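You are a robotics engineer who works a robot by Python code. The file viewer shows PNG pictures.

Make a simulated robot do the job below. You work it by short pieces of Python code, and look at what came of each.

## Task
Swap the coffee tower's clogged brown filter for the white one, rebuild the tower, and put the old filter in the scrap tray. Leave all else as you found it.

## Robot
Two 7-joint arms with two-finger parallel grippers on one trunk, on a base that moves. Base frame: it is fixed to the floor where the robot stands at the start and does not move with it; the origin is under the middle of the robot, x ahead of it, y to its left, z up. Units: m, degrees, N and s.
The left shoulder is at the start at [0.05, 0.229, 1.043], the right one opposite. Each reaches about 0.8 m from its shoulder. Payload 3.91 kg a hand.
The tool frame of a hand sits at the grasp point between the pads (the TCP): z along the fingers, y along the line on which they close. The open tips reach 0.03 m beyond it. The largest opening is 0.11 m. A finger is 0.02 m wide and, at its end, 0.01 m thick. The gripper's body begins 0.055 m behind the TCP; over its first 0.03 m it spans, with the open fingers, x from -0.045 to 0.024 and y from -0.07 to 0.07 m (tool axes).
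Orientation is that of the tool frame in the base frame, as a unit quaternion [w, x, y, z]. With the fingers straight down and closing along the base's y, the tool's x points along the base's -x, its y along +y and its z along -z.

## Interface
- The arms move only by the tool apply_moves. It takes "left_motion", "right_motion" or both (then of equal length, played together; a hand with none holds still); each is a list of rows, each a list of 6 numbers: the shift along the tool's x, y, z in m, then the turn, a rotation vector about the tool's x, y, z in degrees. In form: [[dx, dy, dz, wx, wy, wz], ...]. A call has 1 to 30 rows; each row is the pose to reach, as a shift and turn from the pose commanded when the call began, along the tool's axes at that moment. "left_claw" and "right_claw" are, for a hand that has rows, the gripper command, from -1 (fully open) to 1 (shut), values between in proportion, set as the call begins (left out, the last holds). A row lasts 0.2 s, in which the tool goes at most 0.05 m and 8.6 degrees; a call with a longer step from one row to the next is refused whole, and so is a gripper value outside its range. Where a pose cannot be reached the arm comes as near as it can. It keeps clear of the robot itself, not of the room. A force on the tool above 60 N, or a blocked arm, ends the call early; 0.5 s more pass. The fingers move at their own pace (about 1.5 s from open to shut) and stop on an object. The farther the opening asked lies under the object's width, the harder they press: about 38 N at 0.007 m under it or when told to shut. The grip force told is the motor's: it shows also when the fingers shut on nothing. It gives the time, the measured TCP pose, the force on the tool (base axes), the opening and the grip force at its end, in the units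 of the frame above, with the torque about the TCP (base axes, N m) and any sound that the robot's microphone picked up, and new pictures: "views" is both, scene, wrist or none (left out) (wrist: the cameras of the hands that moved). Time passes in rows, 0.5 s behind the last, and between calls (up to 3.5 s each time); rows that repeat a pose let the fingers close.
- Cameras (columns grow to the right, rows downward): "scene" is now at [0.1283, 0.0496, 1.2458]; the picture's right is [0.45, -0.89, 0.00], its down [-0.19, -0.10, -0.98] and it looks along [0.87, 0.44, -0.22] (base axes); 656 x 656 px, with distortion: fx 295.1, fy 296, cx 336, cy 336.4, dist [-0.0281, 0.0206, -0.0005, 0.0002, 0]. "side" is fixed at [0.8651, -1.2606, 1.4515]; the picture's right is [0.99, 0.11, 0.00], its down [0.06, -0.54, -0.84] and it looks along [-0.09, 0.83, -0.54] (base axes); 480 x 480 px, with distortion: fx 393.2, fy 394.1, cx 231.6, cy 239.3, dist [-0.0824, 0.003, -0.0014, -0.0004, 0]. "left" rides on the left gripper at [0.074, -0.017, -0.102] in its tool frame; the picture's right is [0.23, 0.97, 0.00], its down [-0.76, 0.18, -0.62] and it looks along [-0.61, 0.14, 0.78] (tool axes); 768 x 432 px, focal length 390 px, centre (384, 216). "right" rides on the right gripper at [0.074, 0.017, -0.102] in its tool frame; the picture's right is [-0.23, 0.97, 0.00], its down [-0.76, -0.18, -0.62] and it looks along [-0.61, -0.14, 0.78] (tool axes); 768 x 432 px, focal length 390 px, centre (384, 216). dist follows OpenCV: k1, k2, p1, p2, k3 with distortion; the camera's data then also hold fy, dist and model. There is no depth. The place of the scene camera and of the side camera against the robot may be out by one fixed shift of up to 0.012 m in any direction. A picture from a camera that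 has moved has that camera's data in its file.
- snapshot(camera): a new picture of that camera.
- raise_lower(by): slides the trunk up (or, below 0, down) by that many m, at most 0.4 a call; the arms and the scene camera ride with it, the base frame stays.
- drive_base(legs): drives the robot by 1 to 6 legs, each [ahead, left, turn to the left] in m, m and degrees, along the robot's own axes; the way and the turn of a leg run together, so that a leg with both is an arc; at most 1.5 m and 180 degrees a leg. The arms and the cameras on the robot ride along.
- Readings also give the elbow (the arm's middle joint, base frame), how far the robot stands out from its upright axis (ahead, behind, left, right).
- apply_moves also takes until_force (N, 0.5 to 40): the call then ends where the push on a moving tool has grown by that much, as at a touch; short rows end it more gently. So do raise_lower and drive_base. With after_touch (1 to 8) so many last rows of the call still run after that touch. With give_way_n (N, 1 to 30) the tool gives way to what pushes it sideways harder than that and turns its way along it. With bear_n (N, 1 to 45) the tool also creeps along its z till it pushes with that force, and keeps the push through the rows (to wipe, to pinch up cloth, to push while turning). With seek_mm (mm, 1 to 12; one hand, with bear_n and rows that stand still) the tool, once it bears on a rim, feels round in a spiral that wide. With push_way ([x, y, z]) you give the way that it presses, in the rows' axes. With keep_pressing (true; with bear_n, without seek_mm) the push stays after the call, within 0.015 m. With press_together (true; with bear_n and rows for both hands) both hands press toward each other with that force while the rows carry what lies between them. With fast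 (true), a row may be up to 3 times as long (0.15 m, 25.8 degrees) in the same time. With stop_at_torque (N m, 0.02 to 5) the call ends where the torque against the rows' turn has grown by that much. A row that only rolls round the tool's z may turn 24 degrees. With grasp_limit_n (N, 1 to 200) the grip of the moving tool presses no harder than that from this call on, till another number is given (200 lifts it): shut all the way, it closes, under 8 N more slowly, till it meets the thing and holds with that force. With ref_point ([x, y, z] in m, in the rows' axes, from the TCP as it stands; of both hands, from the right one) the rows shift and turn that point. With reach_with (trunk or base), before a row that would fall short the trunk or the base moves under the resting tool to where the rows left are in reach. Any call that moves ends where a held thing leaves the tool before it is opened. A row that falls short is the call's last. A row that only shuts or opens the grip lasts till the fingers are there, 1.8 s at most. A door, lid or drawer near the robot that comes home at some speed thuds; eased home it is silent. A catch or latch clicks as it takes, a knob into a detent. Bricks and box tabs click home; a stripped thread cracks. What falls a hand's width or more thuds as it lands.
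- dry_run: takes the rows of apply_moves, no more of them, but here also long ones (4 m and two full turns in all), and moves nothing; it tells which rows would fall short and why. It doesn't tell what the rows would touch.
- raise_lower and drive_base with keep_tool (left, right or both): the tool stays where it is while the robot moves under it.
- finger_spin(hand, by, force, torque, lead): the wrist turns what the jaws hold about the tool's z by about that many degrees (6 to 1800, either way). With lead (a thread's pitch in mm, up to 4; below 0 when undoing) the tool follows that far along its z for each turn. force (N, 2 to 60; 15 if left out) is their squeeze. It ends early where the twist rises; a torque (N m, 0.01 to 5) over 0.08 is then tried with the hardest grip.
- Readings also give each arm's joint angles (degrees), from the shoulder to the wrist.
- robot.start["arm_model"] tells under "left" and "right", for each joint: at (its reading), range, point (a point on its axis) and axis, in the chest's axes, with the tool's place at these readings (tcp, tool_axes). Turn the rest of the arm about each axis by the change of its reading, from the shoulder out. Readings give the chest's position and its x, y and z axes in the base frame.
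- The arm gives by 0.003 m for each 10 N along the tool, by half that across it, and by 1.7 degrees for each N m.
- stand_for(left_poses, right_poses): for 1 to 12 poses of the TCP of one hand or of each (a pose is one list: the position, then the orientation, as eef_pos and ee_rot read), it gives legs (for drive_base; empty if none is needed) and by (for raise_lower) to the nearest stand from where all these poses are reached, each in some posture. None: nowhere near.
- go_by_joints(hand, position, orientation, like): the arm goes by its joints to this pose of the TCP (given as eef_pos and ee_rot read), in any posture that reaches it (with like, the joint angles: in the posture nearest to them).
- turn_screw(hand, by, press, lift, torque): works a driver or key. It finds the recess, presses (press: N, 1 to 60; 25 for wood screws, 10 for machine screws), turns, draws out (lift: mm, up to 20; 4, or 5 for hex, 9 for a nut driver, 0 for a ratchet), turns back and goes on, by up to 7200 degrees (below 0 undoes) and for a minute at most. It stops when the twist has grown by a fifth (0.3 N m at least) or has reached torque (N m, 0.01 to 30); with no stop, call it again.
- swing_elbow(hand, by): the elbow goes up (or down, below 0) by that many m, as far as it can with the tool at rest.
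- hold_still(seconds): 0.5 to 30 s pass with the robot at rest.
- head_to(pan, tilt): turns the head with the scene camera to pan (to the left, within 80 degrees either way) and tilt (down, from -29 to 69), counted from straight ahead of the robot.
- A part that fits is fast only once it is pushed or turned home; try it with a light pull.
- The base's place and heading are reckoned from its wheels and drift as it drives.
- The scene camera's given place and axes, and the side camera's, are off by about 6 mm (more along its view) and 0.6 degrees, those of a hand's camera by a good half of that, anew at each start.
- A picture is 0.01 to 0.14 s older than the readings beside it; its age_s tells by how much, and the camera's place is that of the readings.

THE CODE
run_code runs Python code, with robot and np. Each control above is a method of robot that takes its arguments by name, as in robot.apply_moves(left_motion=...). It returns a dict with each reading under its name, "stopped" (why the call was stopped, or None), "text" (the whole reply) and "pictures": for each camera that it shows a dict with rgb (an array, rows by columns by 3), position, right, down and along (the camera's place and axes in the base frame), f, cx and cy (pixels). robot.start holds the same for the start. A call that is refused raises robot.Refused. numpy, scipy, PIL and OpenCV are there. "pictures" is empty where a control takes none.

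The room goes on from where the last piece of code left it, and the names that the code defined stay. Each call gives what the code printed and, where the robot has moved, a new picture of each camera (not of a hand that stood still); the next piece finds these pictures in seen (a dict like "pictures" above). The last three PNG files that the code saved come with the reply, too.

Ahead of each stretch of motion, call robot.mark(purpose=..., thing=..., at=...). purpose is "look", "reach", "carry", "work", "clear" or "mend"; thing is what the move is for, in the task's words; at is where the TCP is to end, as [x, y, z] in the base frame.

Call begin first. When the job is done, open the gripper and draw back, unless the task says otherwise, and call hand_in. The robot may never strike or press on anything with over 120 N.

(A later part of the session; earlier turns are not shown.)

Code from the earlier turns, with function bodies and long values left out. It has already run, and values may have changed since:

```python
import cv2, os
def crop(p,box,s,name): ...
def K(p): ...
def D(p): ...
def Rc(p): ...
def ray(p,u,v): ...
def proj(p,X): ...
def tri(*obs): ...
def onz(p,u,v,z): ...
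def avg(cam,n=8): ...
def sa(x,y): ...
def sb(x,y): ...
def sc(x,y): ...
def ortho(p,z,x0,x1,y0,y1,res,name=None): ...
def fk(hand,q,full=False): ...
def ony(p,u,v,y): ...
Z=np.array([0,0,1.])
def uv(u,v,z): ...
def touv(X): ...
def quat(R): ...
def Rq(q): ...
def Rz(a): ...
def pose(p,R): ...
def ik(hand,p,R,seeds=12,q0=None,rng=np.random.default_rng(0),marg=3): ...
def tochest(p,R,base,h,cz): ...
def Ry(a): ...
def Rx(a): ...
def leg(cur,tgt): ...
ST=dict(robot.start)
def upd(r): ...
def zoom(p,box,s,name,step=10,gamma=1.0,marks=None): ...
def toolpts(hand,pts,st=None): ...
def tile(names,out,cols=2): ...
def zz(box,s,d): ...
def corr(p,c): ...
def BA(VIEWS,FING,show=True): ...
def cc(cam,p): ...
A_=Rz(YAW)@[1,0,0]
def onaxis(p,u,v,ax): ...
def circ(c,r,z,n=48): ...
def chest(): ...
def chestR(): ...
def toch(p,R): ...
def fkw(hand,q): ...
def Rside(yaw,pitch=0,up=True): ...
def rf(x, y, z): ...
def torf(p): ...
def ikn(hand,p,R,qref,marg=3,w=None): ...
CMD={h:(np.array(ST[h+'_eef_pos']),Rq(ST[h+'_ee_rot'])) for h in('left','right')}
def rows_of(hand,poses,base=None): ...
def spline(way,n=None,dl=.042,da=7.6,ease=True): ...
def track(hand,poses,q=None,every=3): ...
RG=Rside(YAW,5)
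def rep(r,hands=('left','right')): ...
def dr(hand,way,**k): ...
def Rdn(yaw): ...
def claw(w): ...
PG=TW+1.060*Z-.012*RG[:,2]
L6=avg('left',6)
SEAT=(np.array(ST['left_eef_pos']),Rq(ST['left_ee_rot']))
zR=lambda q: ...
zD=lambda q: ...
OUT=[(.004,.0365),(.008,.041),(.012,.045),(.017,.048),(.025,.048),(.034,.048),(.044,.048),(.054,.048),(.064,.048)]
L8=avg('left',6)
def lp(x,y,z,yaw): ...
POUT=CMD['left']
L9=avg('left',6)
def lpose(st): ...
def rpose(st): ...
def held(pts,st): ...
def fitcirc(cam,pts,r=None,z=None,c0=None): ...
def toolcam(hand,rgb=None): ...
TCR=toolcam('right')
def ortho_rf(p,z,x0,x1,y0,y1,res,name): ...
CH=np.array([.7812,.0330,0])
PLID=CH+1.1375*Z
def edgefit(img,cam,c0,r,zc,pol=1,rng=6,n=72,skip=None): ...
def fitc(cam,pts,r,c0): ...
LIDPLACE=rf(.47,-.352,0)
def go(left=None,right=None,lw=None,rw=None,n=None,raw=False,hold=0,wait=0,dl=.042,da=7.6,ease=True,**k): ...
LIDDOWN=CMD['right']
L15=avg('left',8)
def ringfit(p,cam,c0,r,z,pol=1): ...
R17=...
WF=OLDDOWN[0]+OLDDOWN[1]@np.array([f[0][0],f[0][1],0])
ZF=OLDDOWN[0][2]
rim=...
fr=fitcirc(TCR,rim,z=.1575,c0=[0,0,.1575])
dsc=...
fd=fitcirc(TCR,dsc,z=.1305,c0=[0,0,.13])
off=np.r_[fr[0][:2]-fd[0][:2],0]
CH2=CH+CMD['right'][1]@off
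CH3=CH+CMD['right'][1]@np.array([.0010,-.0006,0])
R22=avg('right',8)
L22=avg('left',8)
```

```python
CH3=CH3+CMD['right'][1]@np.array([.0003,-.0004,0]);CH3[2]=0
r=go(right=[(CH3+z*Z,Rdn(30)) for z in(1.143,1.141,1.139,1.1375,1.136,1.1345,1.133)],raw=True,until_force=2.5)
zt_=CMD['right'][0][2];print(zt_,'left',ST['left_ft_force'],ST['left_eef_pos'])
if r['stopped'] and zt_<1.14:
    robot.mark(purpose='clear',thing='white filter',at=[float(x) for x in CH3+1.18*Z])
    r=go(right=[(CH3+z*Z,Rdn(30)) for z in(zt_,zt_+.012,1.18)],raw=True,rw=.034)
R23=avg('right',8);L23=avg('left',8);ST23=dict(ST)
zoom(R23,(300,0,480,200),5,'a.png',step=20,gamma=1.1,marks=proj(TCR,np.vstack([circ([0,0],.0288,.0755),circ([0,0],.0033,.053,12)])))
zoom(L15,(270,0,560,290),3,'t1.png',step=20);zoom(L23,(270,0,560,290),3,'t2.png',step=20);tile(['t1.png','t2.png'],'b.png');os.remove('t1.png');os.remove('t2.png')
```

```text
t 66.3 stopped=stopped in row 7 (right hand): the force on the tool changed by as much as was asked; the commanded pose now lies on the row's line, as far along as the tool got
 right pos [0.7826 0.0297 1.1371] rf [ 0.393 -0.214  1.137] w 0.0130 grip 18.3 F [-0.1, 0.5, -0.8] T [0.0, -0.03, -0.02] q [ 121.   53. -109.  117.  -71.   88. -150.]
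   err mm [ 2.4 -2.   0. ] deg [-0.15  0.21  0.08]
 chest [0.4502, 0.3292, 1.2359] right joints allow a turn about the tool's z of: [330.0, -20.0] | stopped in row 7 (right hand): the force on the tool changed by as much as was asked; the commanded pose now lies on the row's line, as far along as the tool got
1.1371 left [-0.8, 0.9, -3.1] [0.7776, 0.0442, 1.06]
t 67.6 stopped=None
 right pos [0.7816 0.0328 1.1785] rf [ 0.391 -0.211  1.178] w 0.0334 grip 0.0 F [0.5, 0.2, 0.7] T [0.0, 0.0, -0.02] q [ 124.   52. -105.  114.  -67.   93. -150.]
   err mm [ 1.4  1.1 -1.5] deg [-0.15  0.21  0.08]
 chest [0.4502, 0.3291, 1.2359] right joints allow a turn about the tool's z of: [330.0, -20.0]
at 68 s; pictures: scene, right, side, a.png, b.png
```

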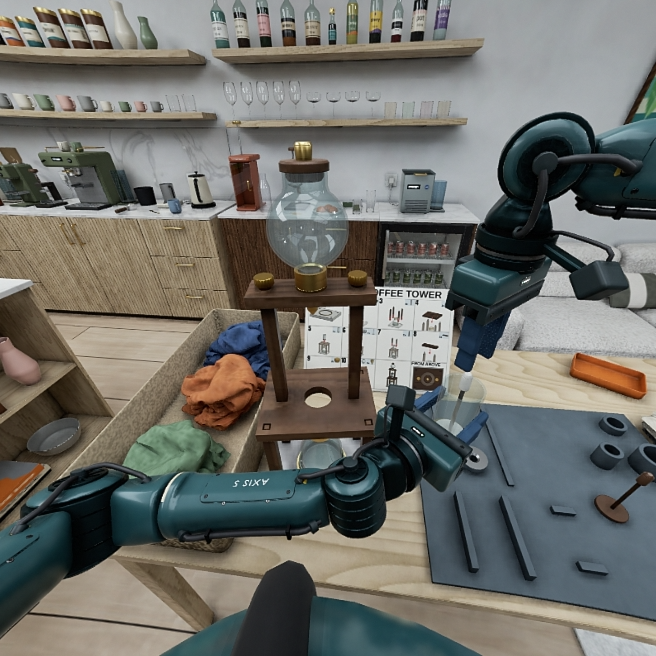

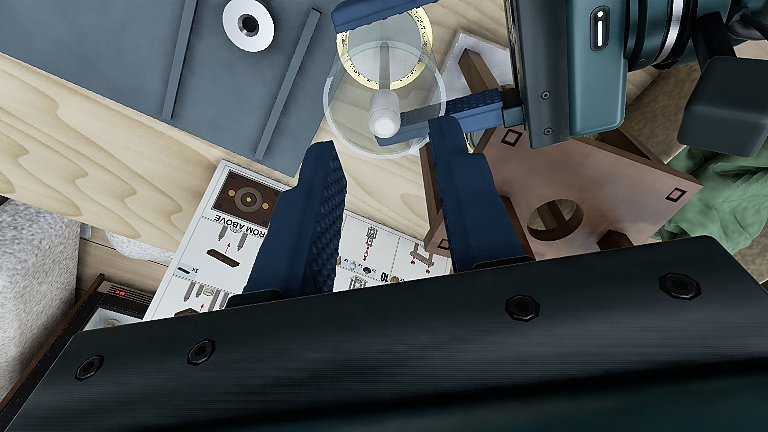

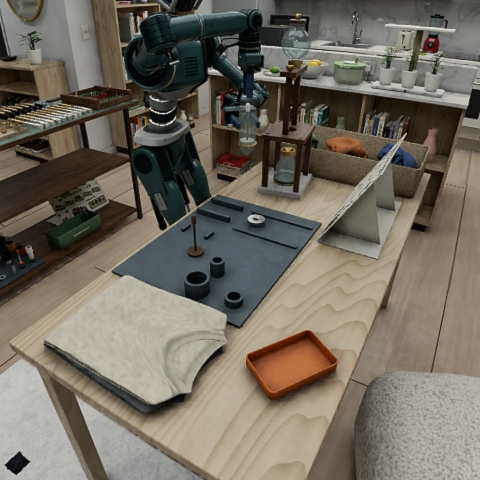

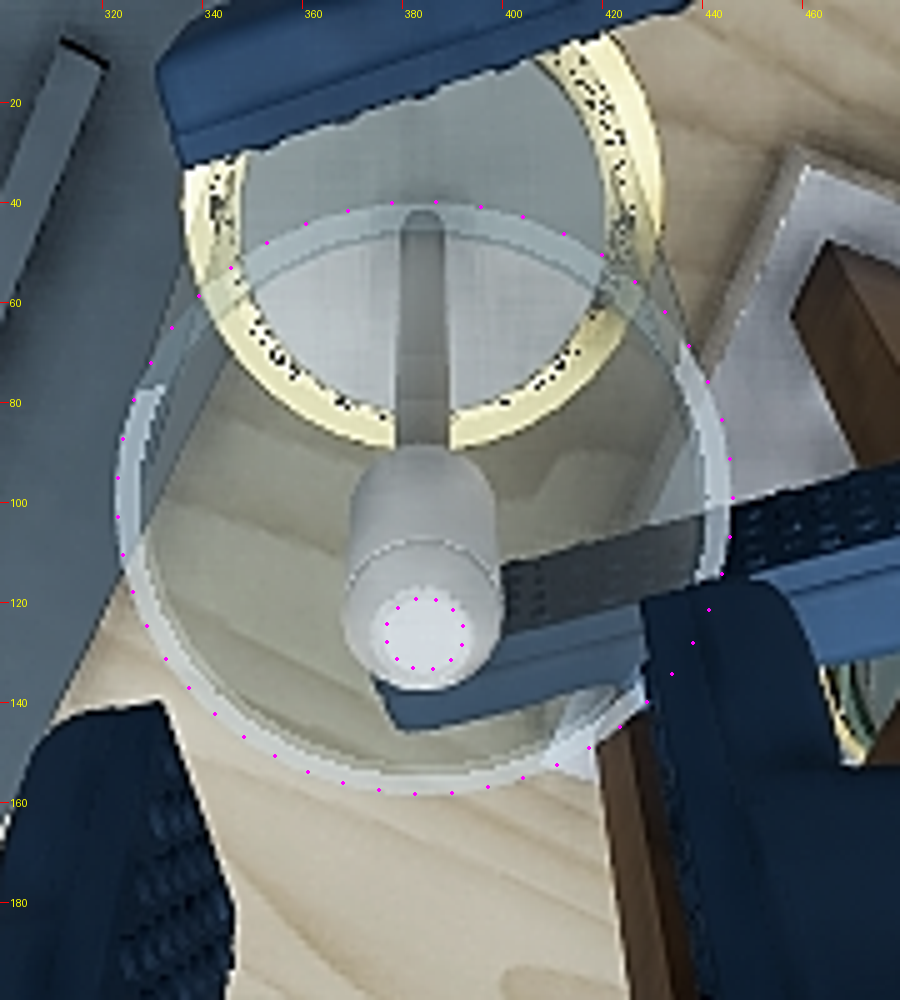

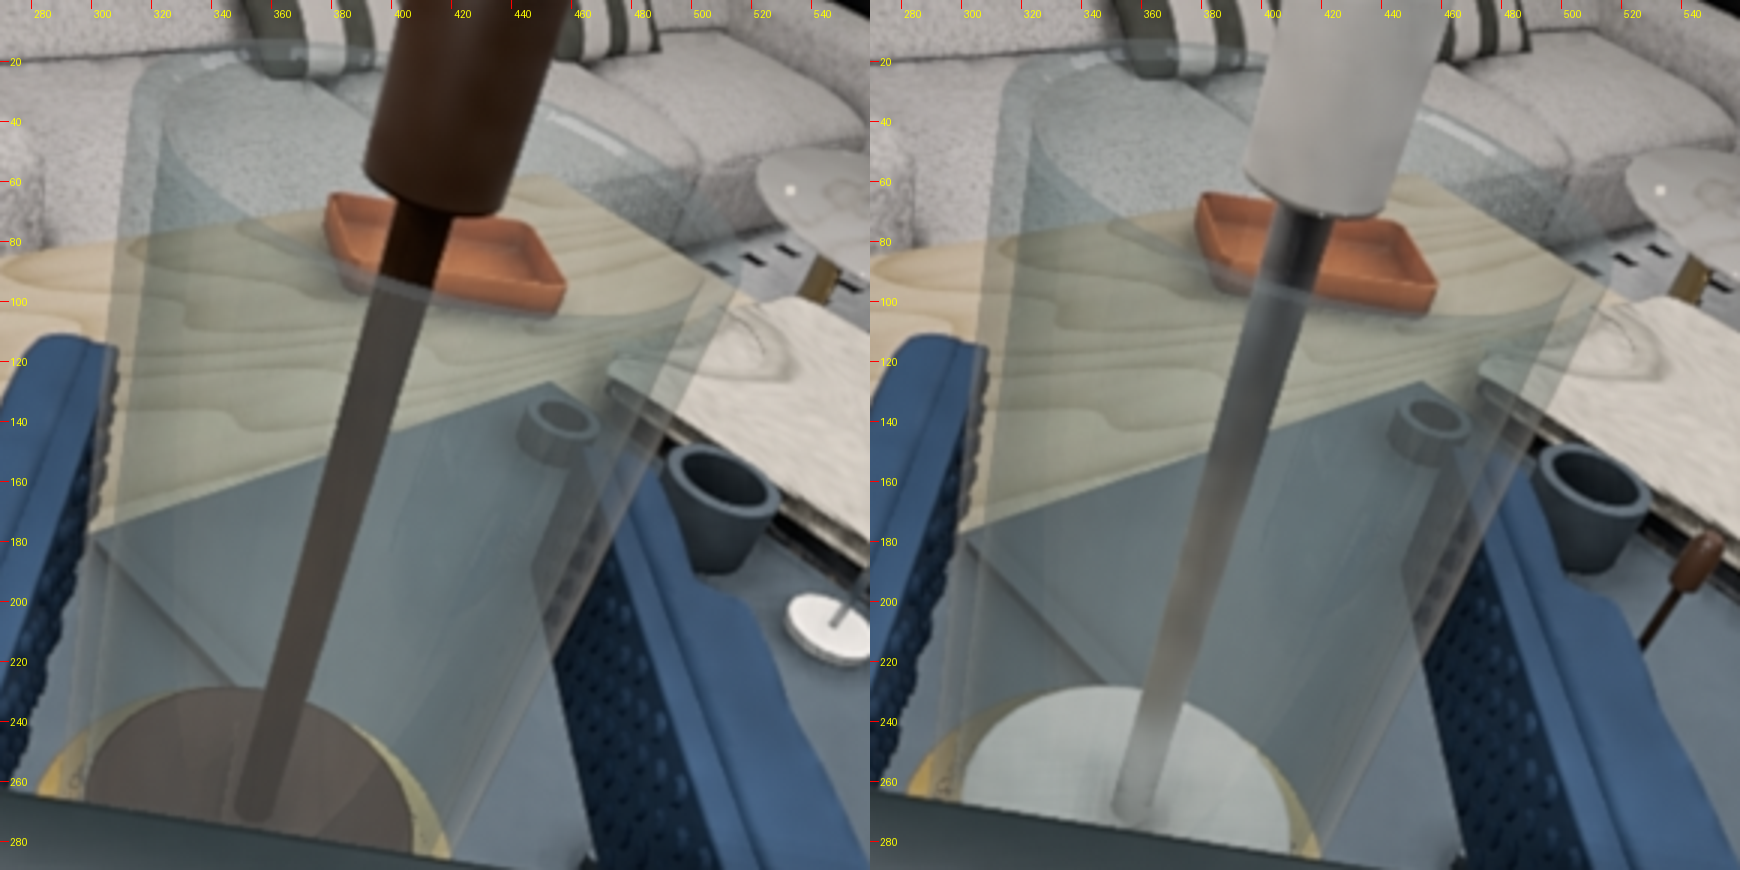

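```python
CH4=CH3.copy()
robot.mark(purpose='reach',thing='steel cap of the chamber',at=[float(x) for x in LIDDOWN[0]])
LP=LIDPLACE+Rdn(15)@np.array([.0009,.0001,0]);LP[2]=0
way=[(rf(.425,-.275,1.18),Rdn(24)),(rf(.466,-.346,1.08),Rdn(14)),(LP+.95*Z,Rdn(8)),(LP+.85*Z,Rdn(8))]
r=go(right=way,rw=.074)
R24=avg('right',4);e=edgefit(R24['rgb'],TCR,[0,0],.0286,.021+.0377,rng=8);f=fitc(TCR,e,.0286,[0,0,.06]);print(f)
zoom(R24,(290,20,490,200),5,'a.png',step=20,marks=proj(TCR,circ(f[0][:2],.0286,f[0][2])))
```

```text
t 70.5 stopped=None
 right pos [ 0.8266 -0.1232  0.8522] rf [ 0.471 -0.354  0.852] w 0.0737 grip 0.0 F [-0.7, 0.2, 0.4] T [-0.02, -0.02, -0.04] q [  87.   52. -123.   84.  -88.   55. -157.]
   err mm [ 1.1 -1.   2.2] deg [0.01 0.11 0.24]
 chest [0.4501, 0.33, 1.235] right joints allow a turn about the tool's z of: [330.0, -10.0]
(array([0.0005, 0.0003, 0.059 ]), 6e-05, 72)
at 70 s; pictures: scene, right, side, a.png
```

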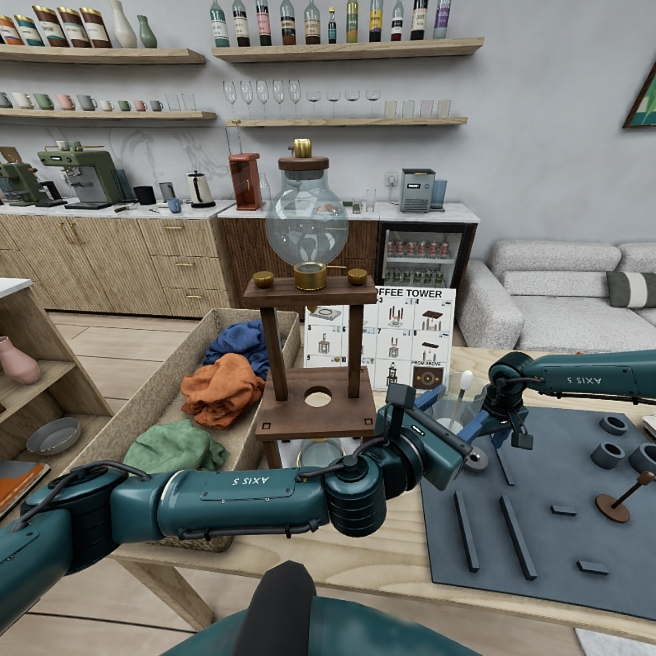

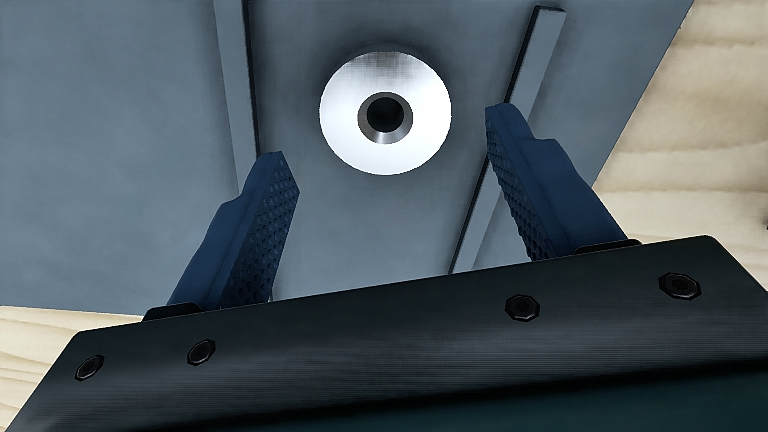

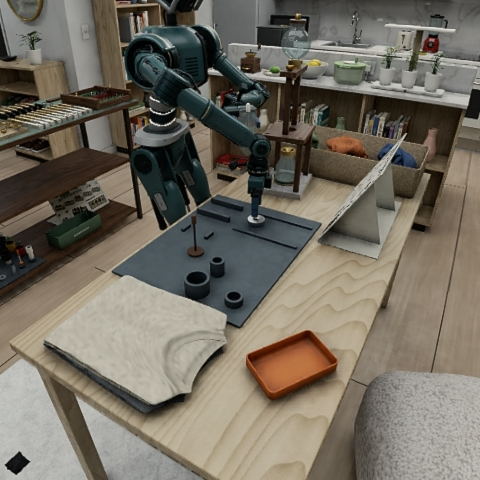

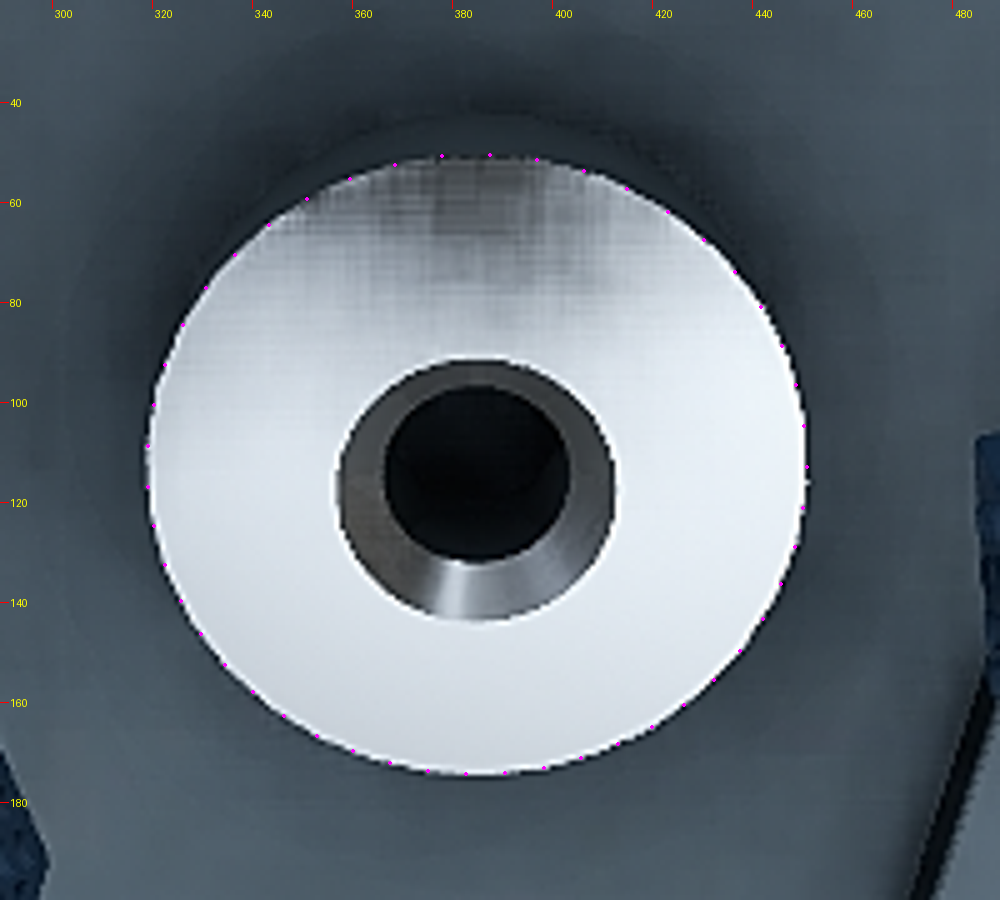

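```python
LP2=LP+Rdn(8)@np.array([.0005,.0001,0]);LP2[2]=0
r=go(right=[(LP2+.812*Z,Rdn(8))],dl=.02)
r=go(right=[CMD['right']],raw=True,rw=0,grasp_limit_n=18,hold=1)
if .053<ST['right_gripper_width']<.059:
    robot.mark(purpose='carry',thing='steel cap of the chamber',at=[float(x) for x in CH4+1.1375*Z])
    way=[(LP2+.95*Z,Rdn(8)),(rf(.466,-.346,1.10),Rdn(14)),(rf(.425,-.275,1.19),Rdn(24)),(CH4+1.18*Z,Rdn(30))]
    r=go(right=way,dl=.04)
    R25=avg('right',8);L25=avg('left',8);S25=avg('scene',6);ST25=dict(ST)
    e=edgefit(R25['rgb'],TCR,[0,0],.0286,.021,rng=6);LID1=fitc(TCR,e,.0286,[0,0,.02]);print(LID1)
    zoom(R23,(300,0,560,230),3,'t1.png',step=20);zoom(R25,(300,0,560,230),3,'t2.png',step=20);tile(['t1.png','t2.png'],'a.png');os.remove('t1.png');os.remove('t2.png')
    def shift(a,b,box):
        A=cv2.cvtColor(a['rgb'],cv2.COLOR_RGB2GRAY).astype(np.float32);B=cv2.cvtColor(b['rgb'],cv2.COLOR_RGB2GRAY).astype(np.float32)
        x0,y0,x1,y1=box;m=min(8,y0,x0);T=A[y0:y1,x0:x1];W=B[y0-m:y1+m,x0-m:x1+m]
        c=cv2.matchTemplate(W,T,cv2.TM_CCOEFF_NORMED);c2=cv2.resize(c,None,fx=10,fy=10,interpolation=cv2.INTER_CUBIC);_,mx,_,l=cv2.minMaxLoc(c2)
        return (l[0]+.5)/10-.5-m,(l[1]+.5)/10-.5-m,round(mx,3)
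    for box in[(535,82,556,104),(588,8,612,52),(325,8,375,36),(410,12,438,45)]:print(box,shift(R23,R25,box))
```

```text
t 71.4 stopped=None
 right pos [ 0.8265 -0.1228  0.8116] rf [ 0.471 -0.353  0.812] w 0.0737 grip 0.0 F [0.6, 0.0, -1.2] T [0.0, 0.02, -0.03] q [  82.   49. -123.   79.  -88.   50. -158.]
   err mm [ 1.5 -0.8 -0.4] deg [ 0.11 -0.01  0.24]
 chest [0.4502, 0.3299, 1.2351] right joints allow a turn about the tool's z of: [330.0, -10.0]
t 73.0 stopped=None
 right pos [ 0.826  -0.1229  0.8123] rf [ 0.471 -0.353  0.812] w 0.0571 grip 17.8 F [0.0, -0.3, 0.5] T [0.0, -0.01, 0.01] q [  82.   50. -123.   79.  -88.   50. -158.]
   err mm [ 1.  -0.9  0.3] deg [ 0.11 -0.12  0.36]
 chest [0.4502, 0.3299, 1.2351] right joints allow a turn about the tool's z of: [330.0, -10.0]
t 76.3 stopped=None
 right pos [0.7805 0.0338 1.1768] rf [ 0.389 -0.211  1.177] w 0.0571 grip 18.2 F [0.0, -0.2, -0.8] T [0.01, 0.01, -0.02] q [ 124.   52. -106.  114.  -67.   92. -150.]
   err mm [ 0.3  2.1 -3.2] deg [-0.1  -0.13  0.2 ]
 chest [0.451, 0.329, 1.2372] right joints allow a turn about the tool's z of: [330.0, -20.0]
(array([-0.0004,  0.0005,  0.0208]), 9e-05, 57)
(535, 82, 556, 104) (-2.25, 0.75, 0.91)
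(588, 8, 612, 52) (-2.8499999999999996, 1.1500000000000004, 0.894)
(325, 8, 375, 36) (-2.1500000000000004, 0.8499999999999996, 0.92)
(410, 12, 438, 45) (-1.9500000000000002, -0.9500000000000002, 0.662)
at 76 s; pictures: scene, right, side, a.png
```

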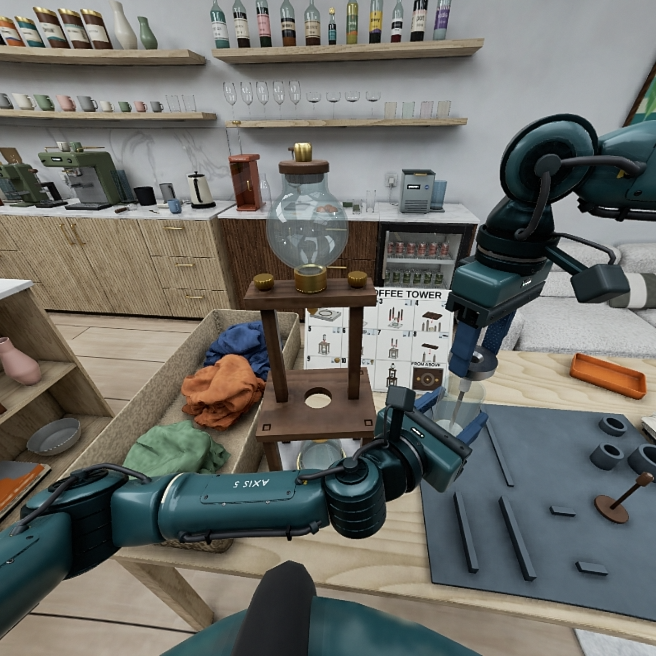

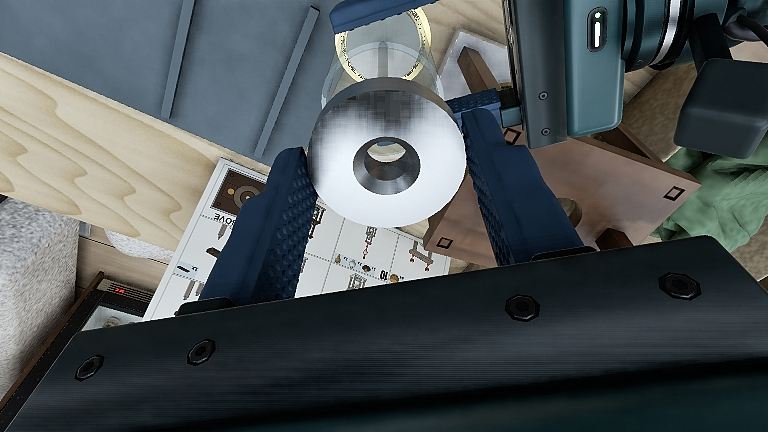

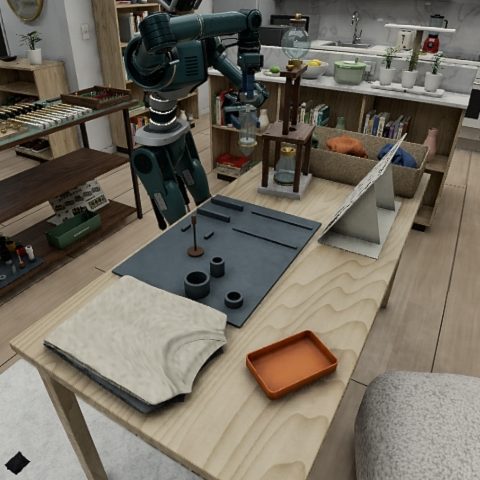

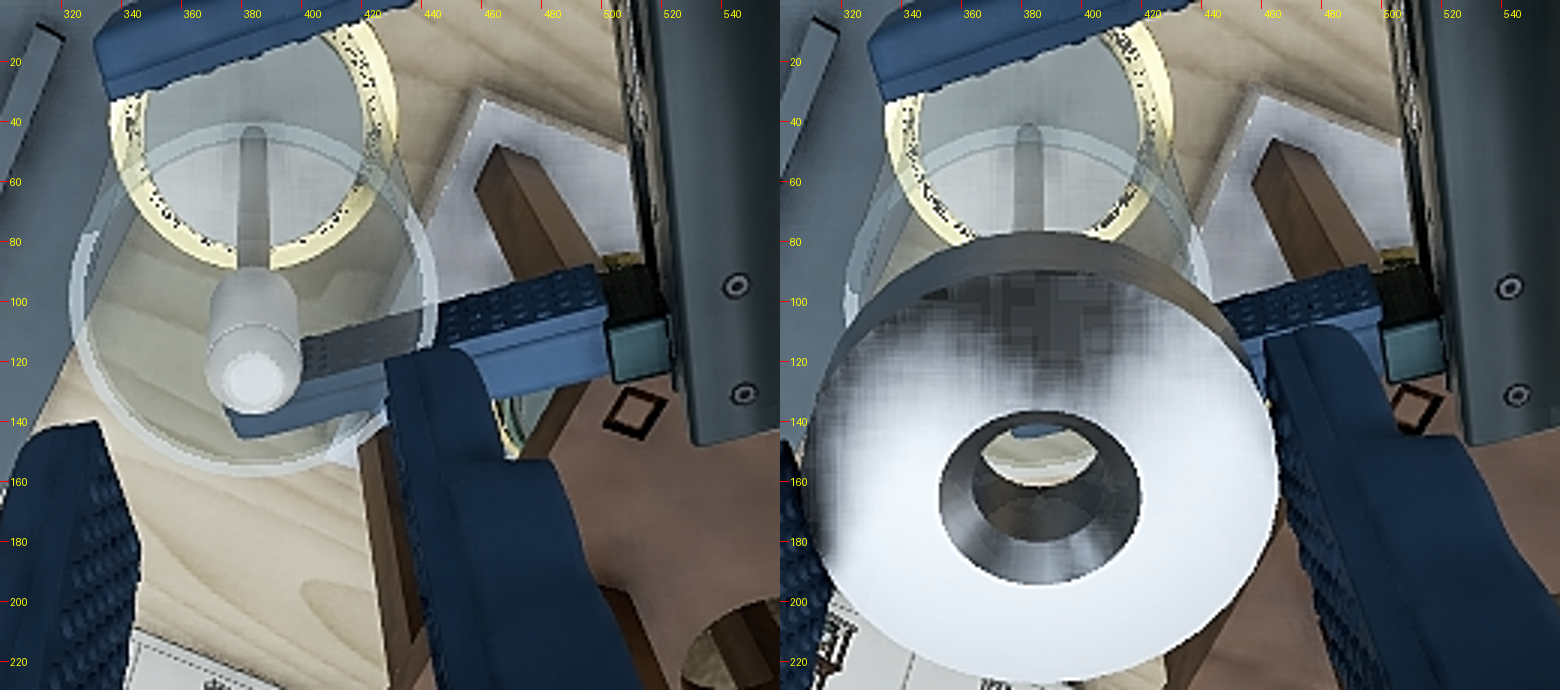

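```python
CH5=CH4+Rdn(30)@np.array([0,-.0015,0]);CH5[2]=0
r=go(right=[(CH5+z*Z,Rdn(30)) for z in(1.175,1.169,1.163,1.157,1.152,1.149)],raw=True,until_force=2.5)
R26=avg('right',8);L26=avg('left',8);ST26=dict(ST)
zoom(R26,(295,0,475,230),5,'a.png',step=20,marks=proj(TCR,np.vstack([circ(LID1[0][:2],.0288,.0445),circ(LID1[0][:2],.033,.149)])))
zoom(L26,(270,0,560,160),4,'b.png',step=20)
for box in[(560,115,582,137),(325,28,375,56),(415,25,442,55)]:print(box,shift(R22,R26,box))
```

```text
t 78.0 stopped=None
 right pos [0.7831 0.029  1.1477] rf [ 0.393 -0.215  1.148] w 0.0571 grip 18.1 F [-0.8, 0.5, -0.6] T [0.0, 0.0, -0.01] q [ 120.   53. -107.  116.  -71.   89. -150.]
   err mm [ 2.4 -1.2 -1.3] deg [-0.1  -0.13  0.2 ]
 chest [0.4511, 0.3292, 1.2372] right joints allow a turn about the tool's z of: [330.0, -20.0]
(560, 115, 582, 137) (3.75, -5.15, 0.93)
(325, 28, 375, 56) (5.25, -4.05, 0.894)
(415, 25, 442, 55) (3.9499999999999993, -3.3499999999999996, 0.505)
at 78 s; pictures: scene, right, side, a.png, b.png
```

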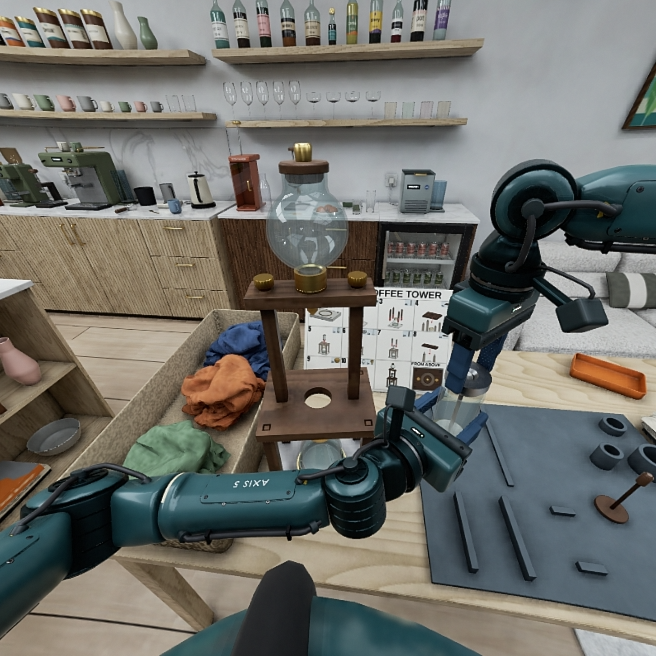

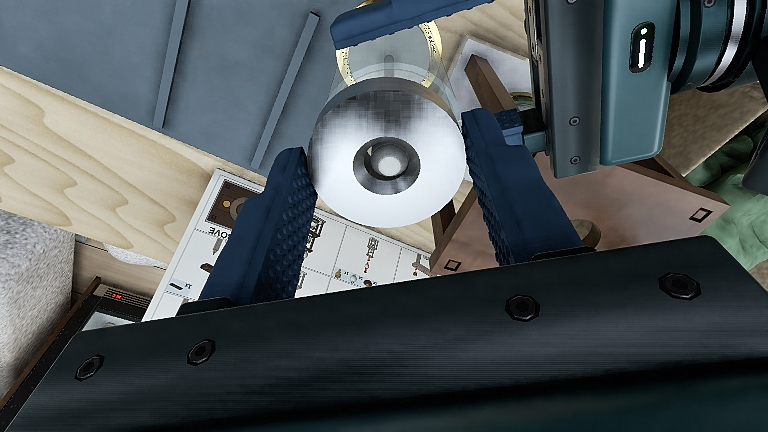

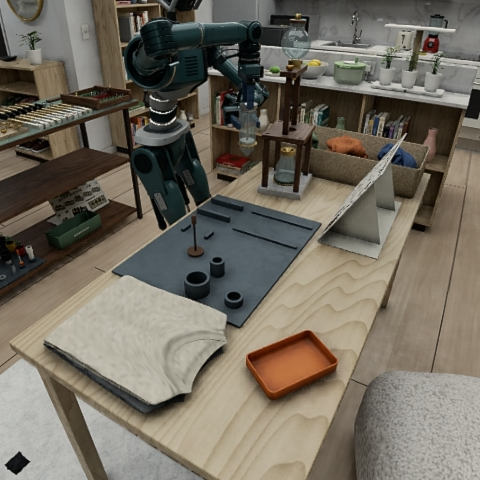

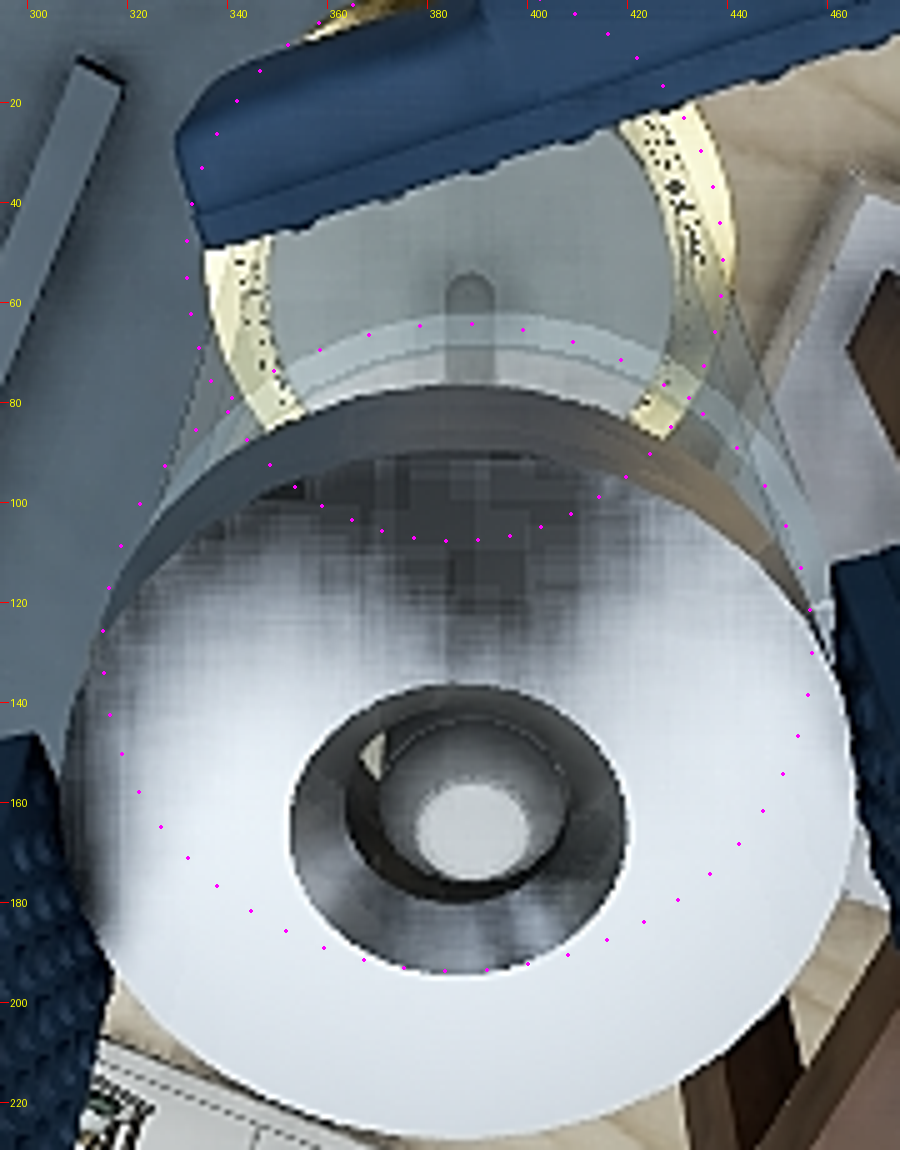

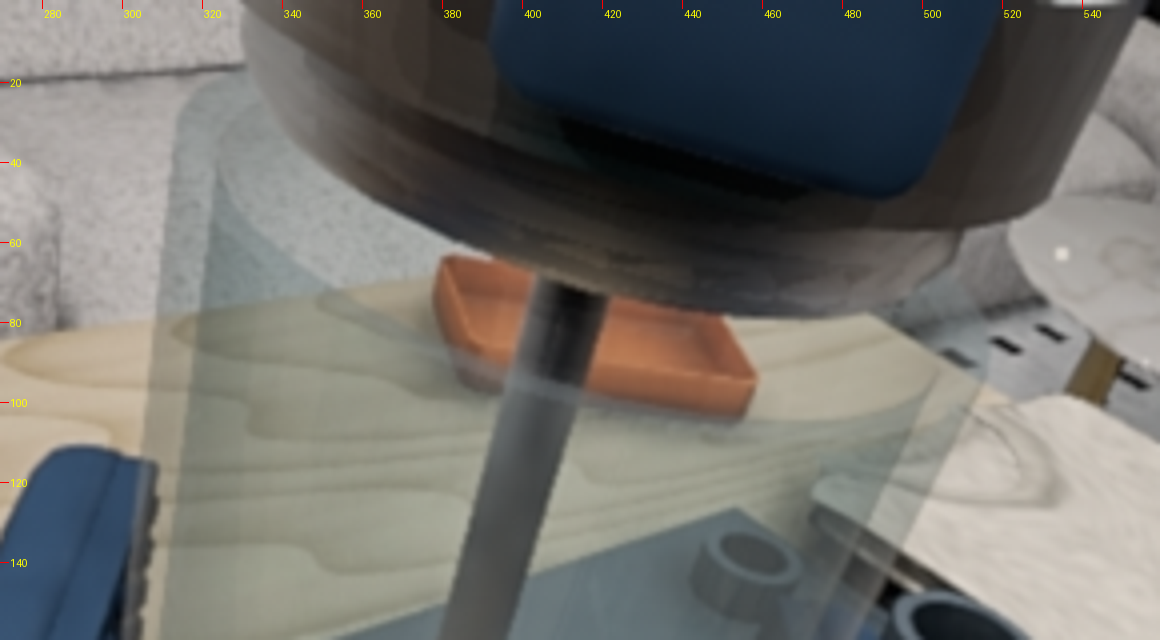

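```python
CH6=CH5+Rdn(30)@np.array([.0005,.0014,0]);CH6[2]=0
r=go(right=[(CH6+z*Z,Rdn(30)) for z in(1.1485,1.1465,1.144,1.1415,1.139,1.137,1.135,1.133)],raw=True,until_force=3)
print(CMD['right'][0],'left',ST['left_ft_force'],ST['left_eef_pos'])
R27=avg('right',6);L27=avg('left',8);ST27=dict(ST)
zoom(L9,(290,0,560,150),3,'t1.png',step=20,gamma=.7);zoom(L27,(290,0,560,150),3,'t2.png',step=20,gamma=.7);tile(['t1.png','t2.png'],'a.png',1);os.remove('t1.png');os.remove('t2.png')
```

```text
t 80.3 stopped=stopped in row 8 (right hand): the force on the tool changed by as much as was asked; the commanded pose now lies on the row's line, as far along as the tool got
 right pos [0.7819 0.0305 1.1362] rf [ 0.391 -0.214  1.136] w 0.0571 grip 17.8 F [0.3, -0.5, 0.1] T [0.01, 0.02, 0.02] q [ 119.   54. -107.  117.  -72.   88. -149.]
   err mm [ 2.1 -0.9  0. ] deg [-0.1  -0.13  0.2 ]
 chest [0.4511, 0.3291, 1.2372] right joints allow a turn about the tool's z of: [330.0, -20.0] | stopped in row 8 (right hand): the force on the tool changed by as much as was asked; the commanded pose now lies on the row's line, as far along as the tool got
[0.7798 0.0314 1.1362] left [0.5, 1.5, -2.4] [0.7791, 0.0441, 1.059]
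at 80 s; pictures: scene, right, side, a.png
```

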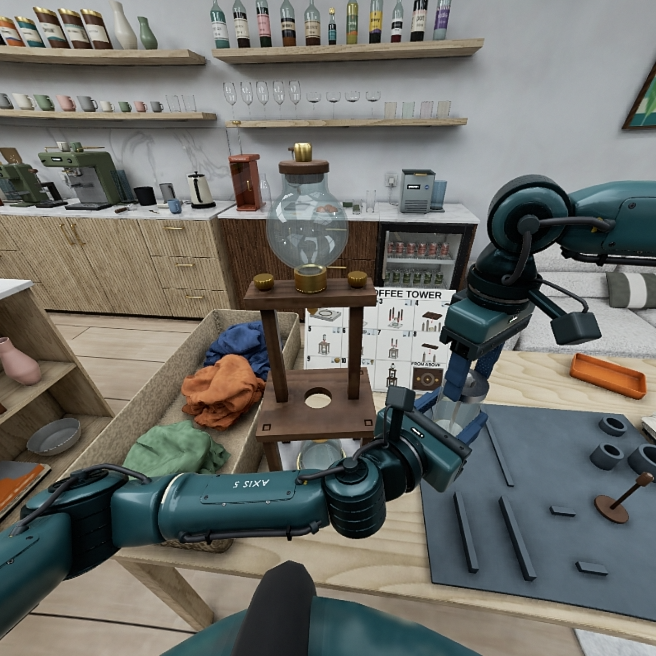

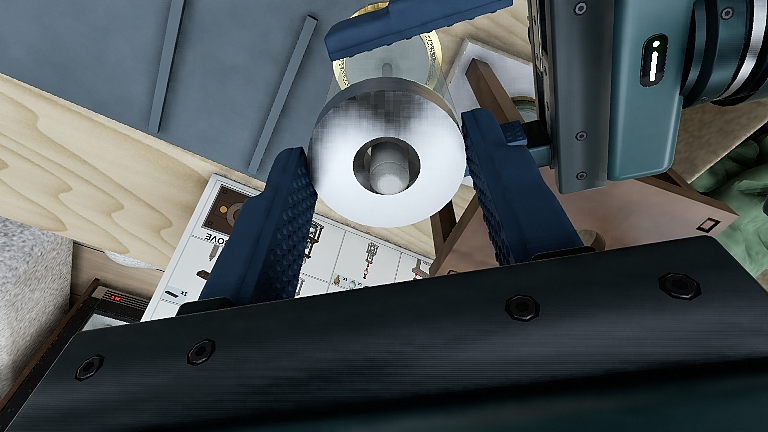

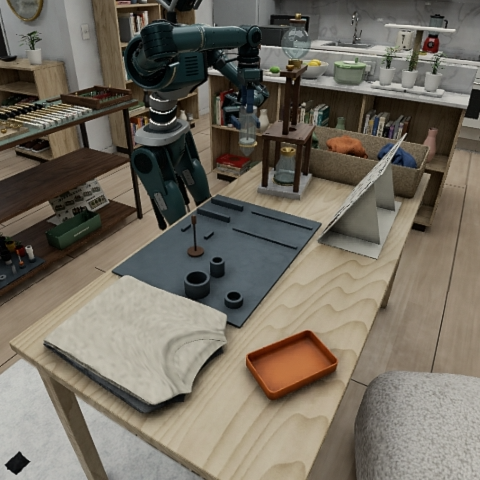

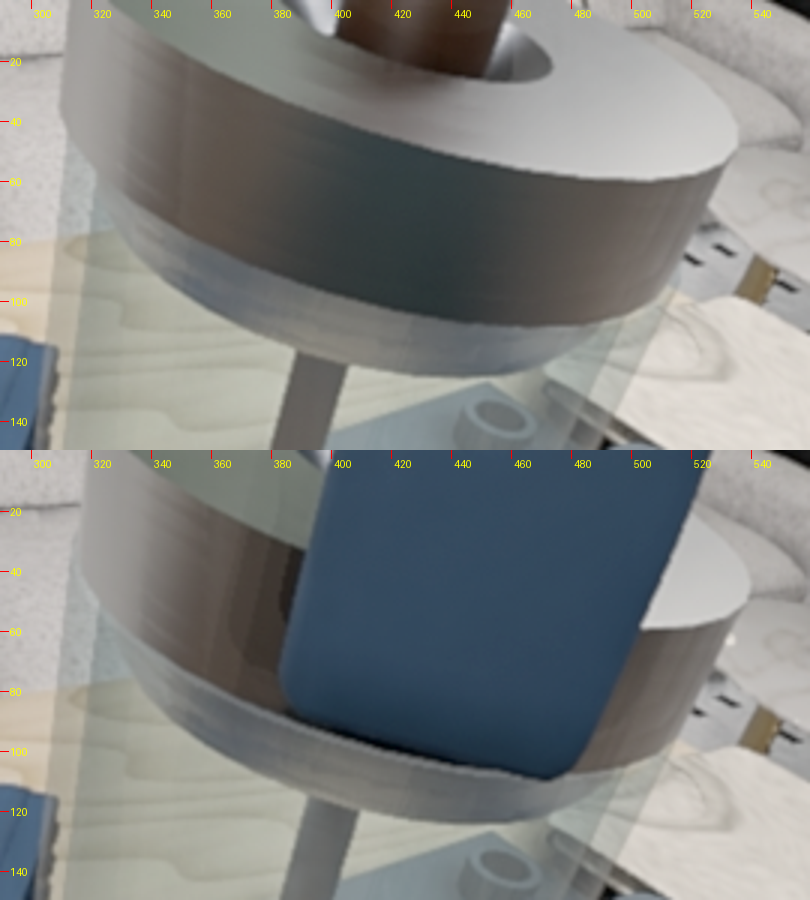

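```python
zt_=CMD['right'][0][2]
robot.mark(purpose='clear',thing='steel cap of the chamber',at=[float(x) for x in CH6+1.22*Z])
r=go(right=[(CH6+z*Z,Rdn(30)) for z in(zt_,zt_+.010,1.175,1.205,1.22)],raw=True,rw=.074)
L28=avg('left',6)
robot.mark(purpose='carry',thing='glass chamber with the white filter',at=[float(x) for x in PG])
wayL=[lp(.397,-.15,1.10,-40),lp(.415,-.07,1.112,-18),POUT]
r=go(left=wayL,right=[(CH6+1.225*Z,Rdn(36))],dl=.03,da=6,rw=.036)
L29=avg('left',8);R29=avg('right',8);S29=avg('scene',6);ST29=dict(ST)
zoom(L8,(180,0,620,300),2,'t1.png',step=20,gamma=.7);zoom(L29,(180,0,620,300),2,'t2.png',step=20,gamma=.7);tile(['t1.png','t2.png'],'a.png');os.remove('t1.png');os.remove('t2.png')
print('in hand',[shift(L8,L29,b) for b in[(278,235,320,268),(395,235,425,282)]])
print('posts',[shift(L8,L29,b) for b in[(200,20,285,100),(555,10,620,70)]])
```

```text
t 82.0 stopped=None
 right pos [0.7801 0.0301 1.2198] rf [ 0.39  -0.215  1.22 ] w 0.0742 grip 0.0 F [0.3, 0.5, 0.0] T [-0.02, 0.0, -0.04] q [ 126.   51. -102.  110.  -63.   98. -151.]
   err mm [ 0.3 -1.3 -0.2] deg [-0.1  -0.13  0.2 ]
 chest [0.4502, 0.3297, 1.2388] right joints allow a turn about the tool's z of: [340.0, -20.0]
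t 84.5 stopped=None
 left pos [0.8562 0.224  1.1062] rf [ 0.419 -0.009  1.106] w 0.0568 grip 25.1 F [-0.9, 0.8, -2.6] T [0.03, 0.07, 0.01] q [  44.   13.  -80.  126.  -38.  -99. -112.]
   err mm [-0.1  0.8 -2.8] deg [ 0.11 -0.11  0.02]
 right pos [0.7809 0.0311 1.225 ] rf [ 0.391 -0.214  1.225] w 0.0359 grip 0.0 F [1.3, -0.8, -0.4] T [-0.03, 0.0, -0.01] q [ 126.   51. -100.  110.  -63.   99. -157.]
   err mm [ 1.1 -0.3  0. ] deg [ 0.11  0.02 -0.11]
 chest [0.4502, 0.3299, 1.2388] left joints allow a turn about the tool's z of: [150.0, -130.0] | right joints allow a turn about the tool's z of: [340.0, -20.0]
in hand [(0.4499999999999993, -0.25, 0.674), (-8.35, 8.350000000000001, 0.138)]
posts [(0.6500000000000004, 0.4499999999999993, 0.99), (-0.6500000000000004, 0.34999999999999964, 0.973)]
at 85 s; pictures: scene, right, left, side, a.png
```

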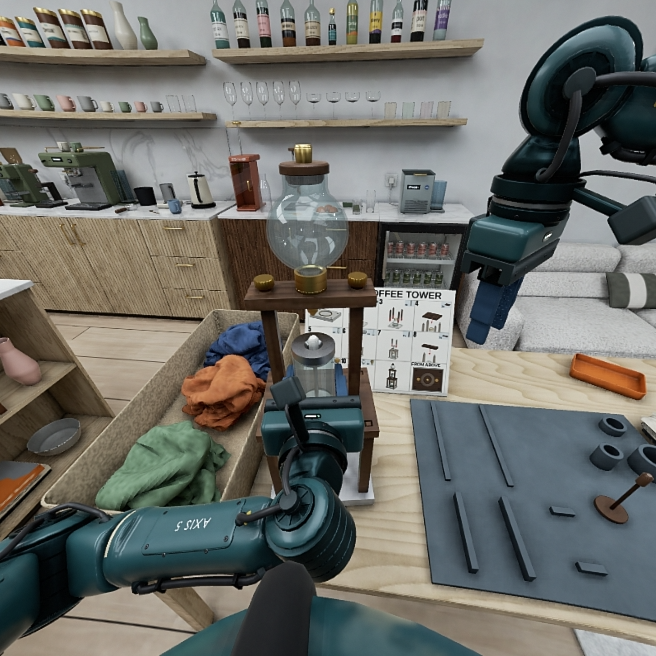

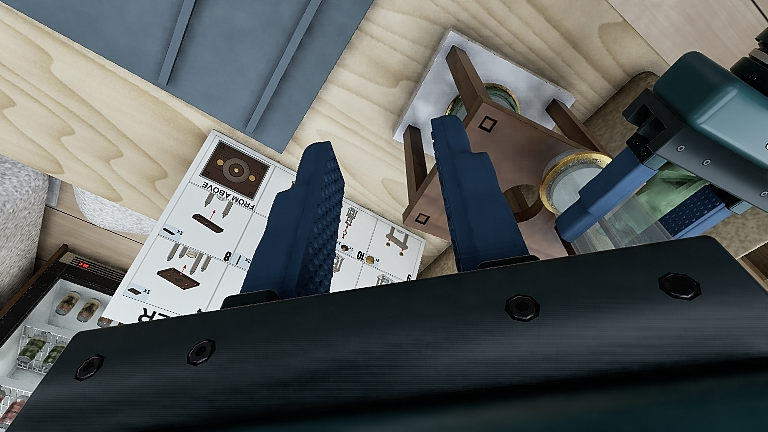

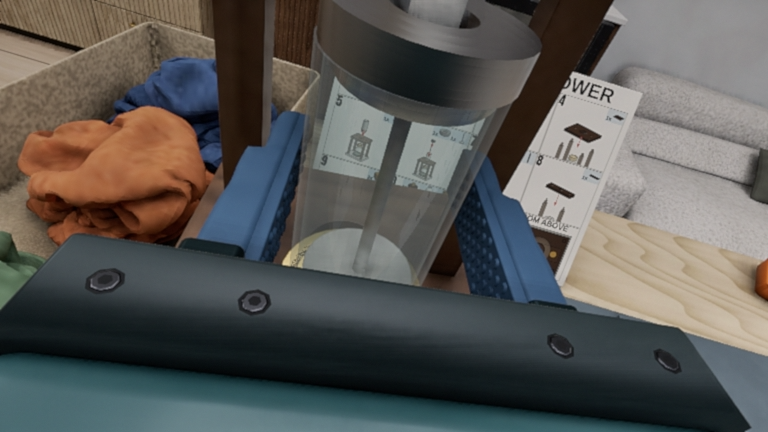

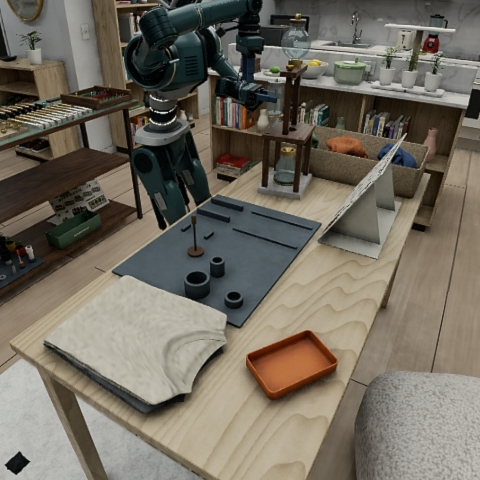

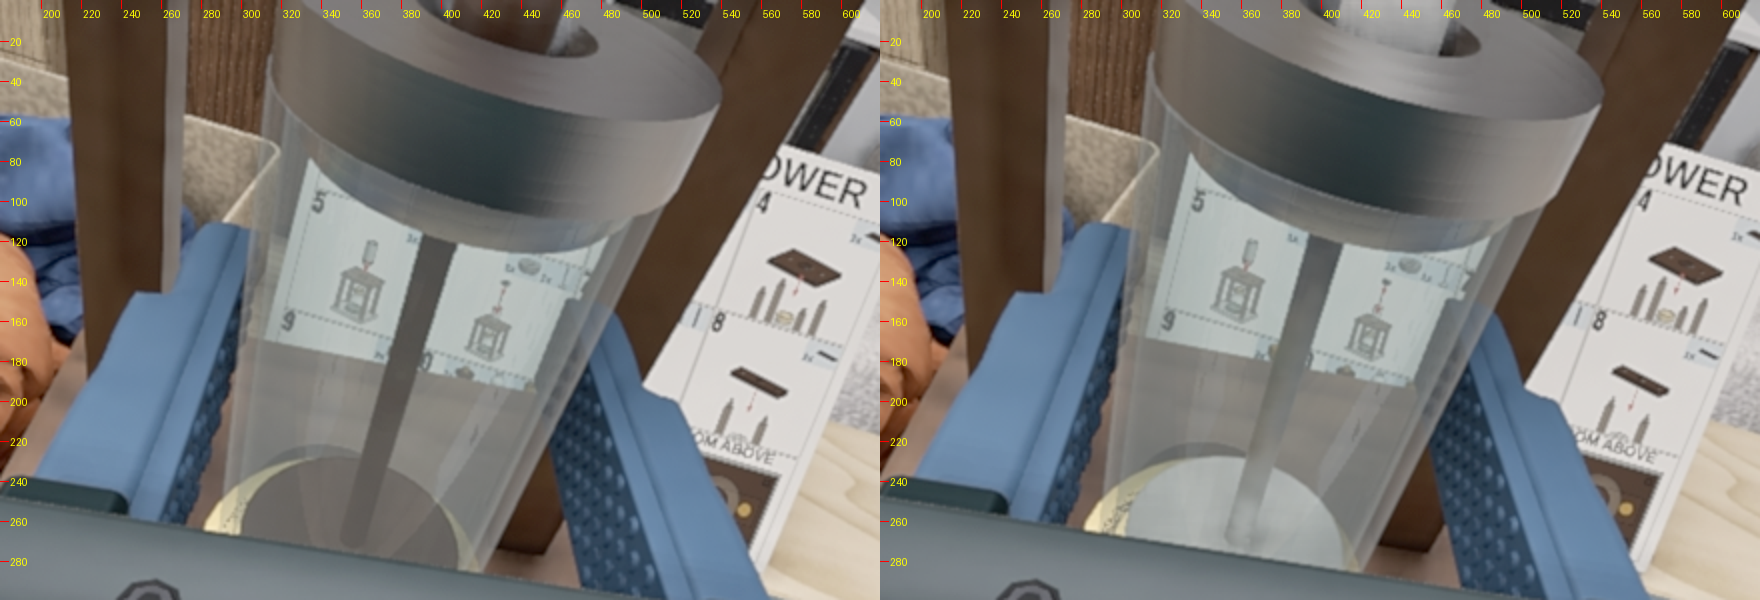

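```python
IN=OUT[::-1][1:]+[(0,.032),(0,.026)]
r=go(left=[(PG-s*A_+L*Z,RG) for s,L in IN],raw=True,until_force=3)
if r['stopped'] is None:
    r=go(left=[(PG+L*Z,RG) for L in(.021,.016,.011,.007,.004,.001,-.001,-.003)],raw=True,until_force=4.5)
print(CMD['left'][0]-PG,SEAT[0])
L30=avg('left',8);R30=avg('right',8);S30=avg('scene',6);ST30=dict(ST)
zoom(L6,(100,0,700,300),1,'t1.png',step=50,gamma=.7);zoom(L30,(100,0,700,300),1,'t2.png',step=50,gamma=.7);tile(['t1.png','t2.png'],'a.png');os.remove('t1.png');os.remove('t2.png')
zoom(R30,(470,130,620,260),7,'b.png',step=20,gamma=.7)
print('posts',[shift(L6,L30,b) for b in[(110,20,250,100),(570,10,700,120)]])
```

```text
t 88.0 stopped=None
 left pos [0.9197 0.2064 1.0848] rf [ 0.485 -0.011  1.085] w 0.0568 grip 25.5 F [-0.5, 0.8, -3.1] T [0.03, 0.06, -0.01] q [  45.   14.  -76.  114.  -34.  -87. -107.]
   err mm [ 1.8  0.6 -2.2] deg [ 0.1  -0.18  0.  ]
 chest [0.4502, 0.3299, 1.2388] left joints allow a turn about the tool's z of: [150.0, -130.0]
t 90.1 stopped=stopped in row 8 (left hand): the force on the tool changed by as much as was asked; the commanded pose now lies on the row's line, as far along as the tool got
 left pos [0.9187 0.2055 1.0621] rf [ 0.485 -0.012  1.062] w 0.0568 grip 25.3 F [-0.3, 1.3, -0.5] T [-0.01, 0.09, 0.01] q [  44.   15.  -77.  112.  -37.  -86. -104.]
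   err mm [ 0.8 -0.3  0. ] deg [ 0.03 -0.01 -0.23]
 chest [0.4499, 0.33, 1.2388] left joints allow a turn about the tool's z of: [150.0, -140.0] | stopped in row 8 (left hand): the force on the tool changed by as much as was asked; the commanded pose now lies on the row's line, as far along as the tool got
[0.     0.     0.0011] [0.9183 0.2069 1.0617]
posts [(-2.6500000000000004, 0.25, 0.992), (-1.1500000000000004, 0.15000000000000036, 0.992)]
at 90 s; pictures: scene, left, side, a.png, b.png
```

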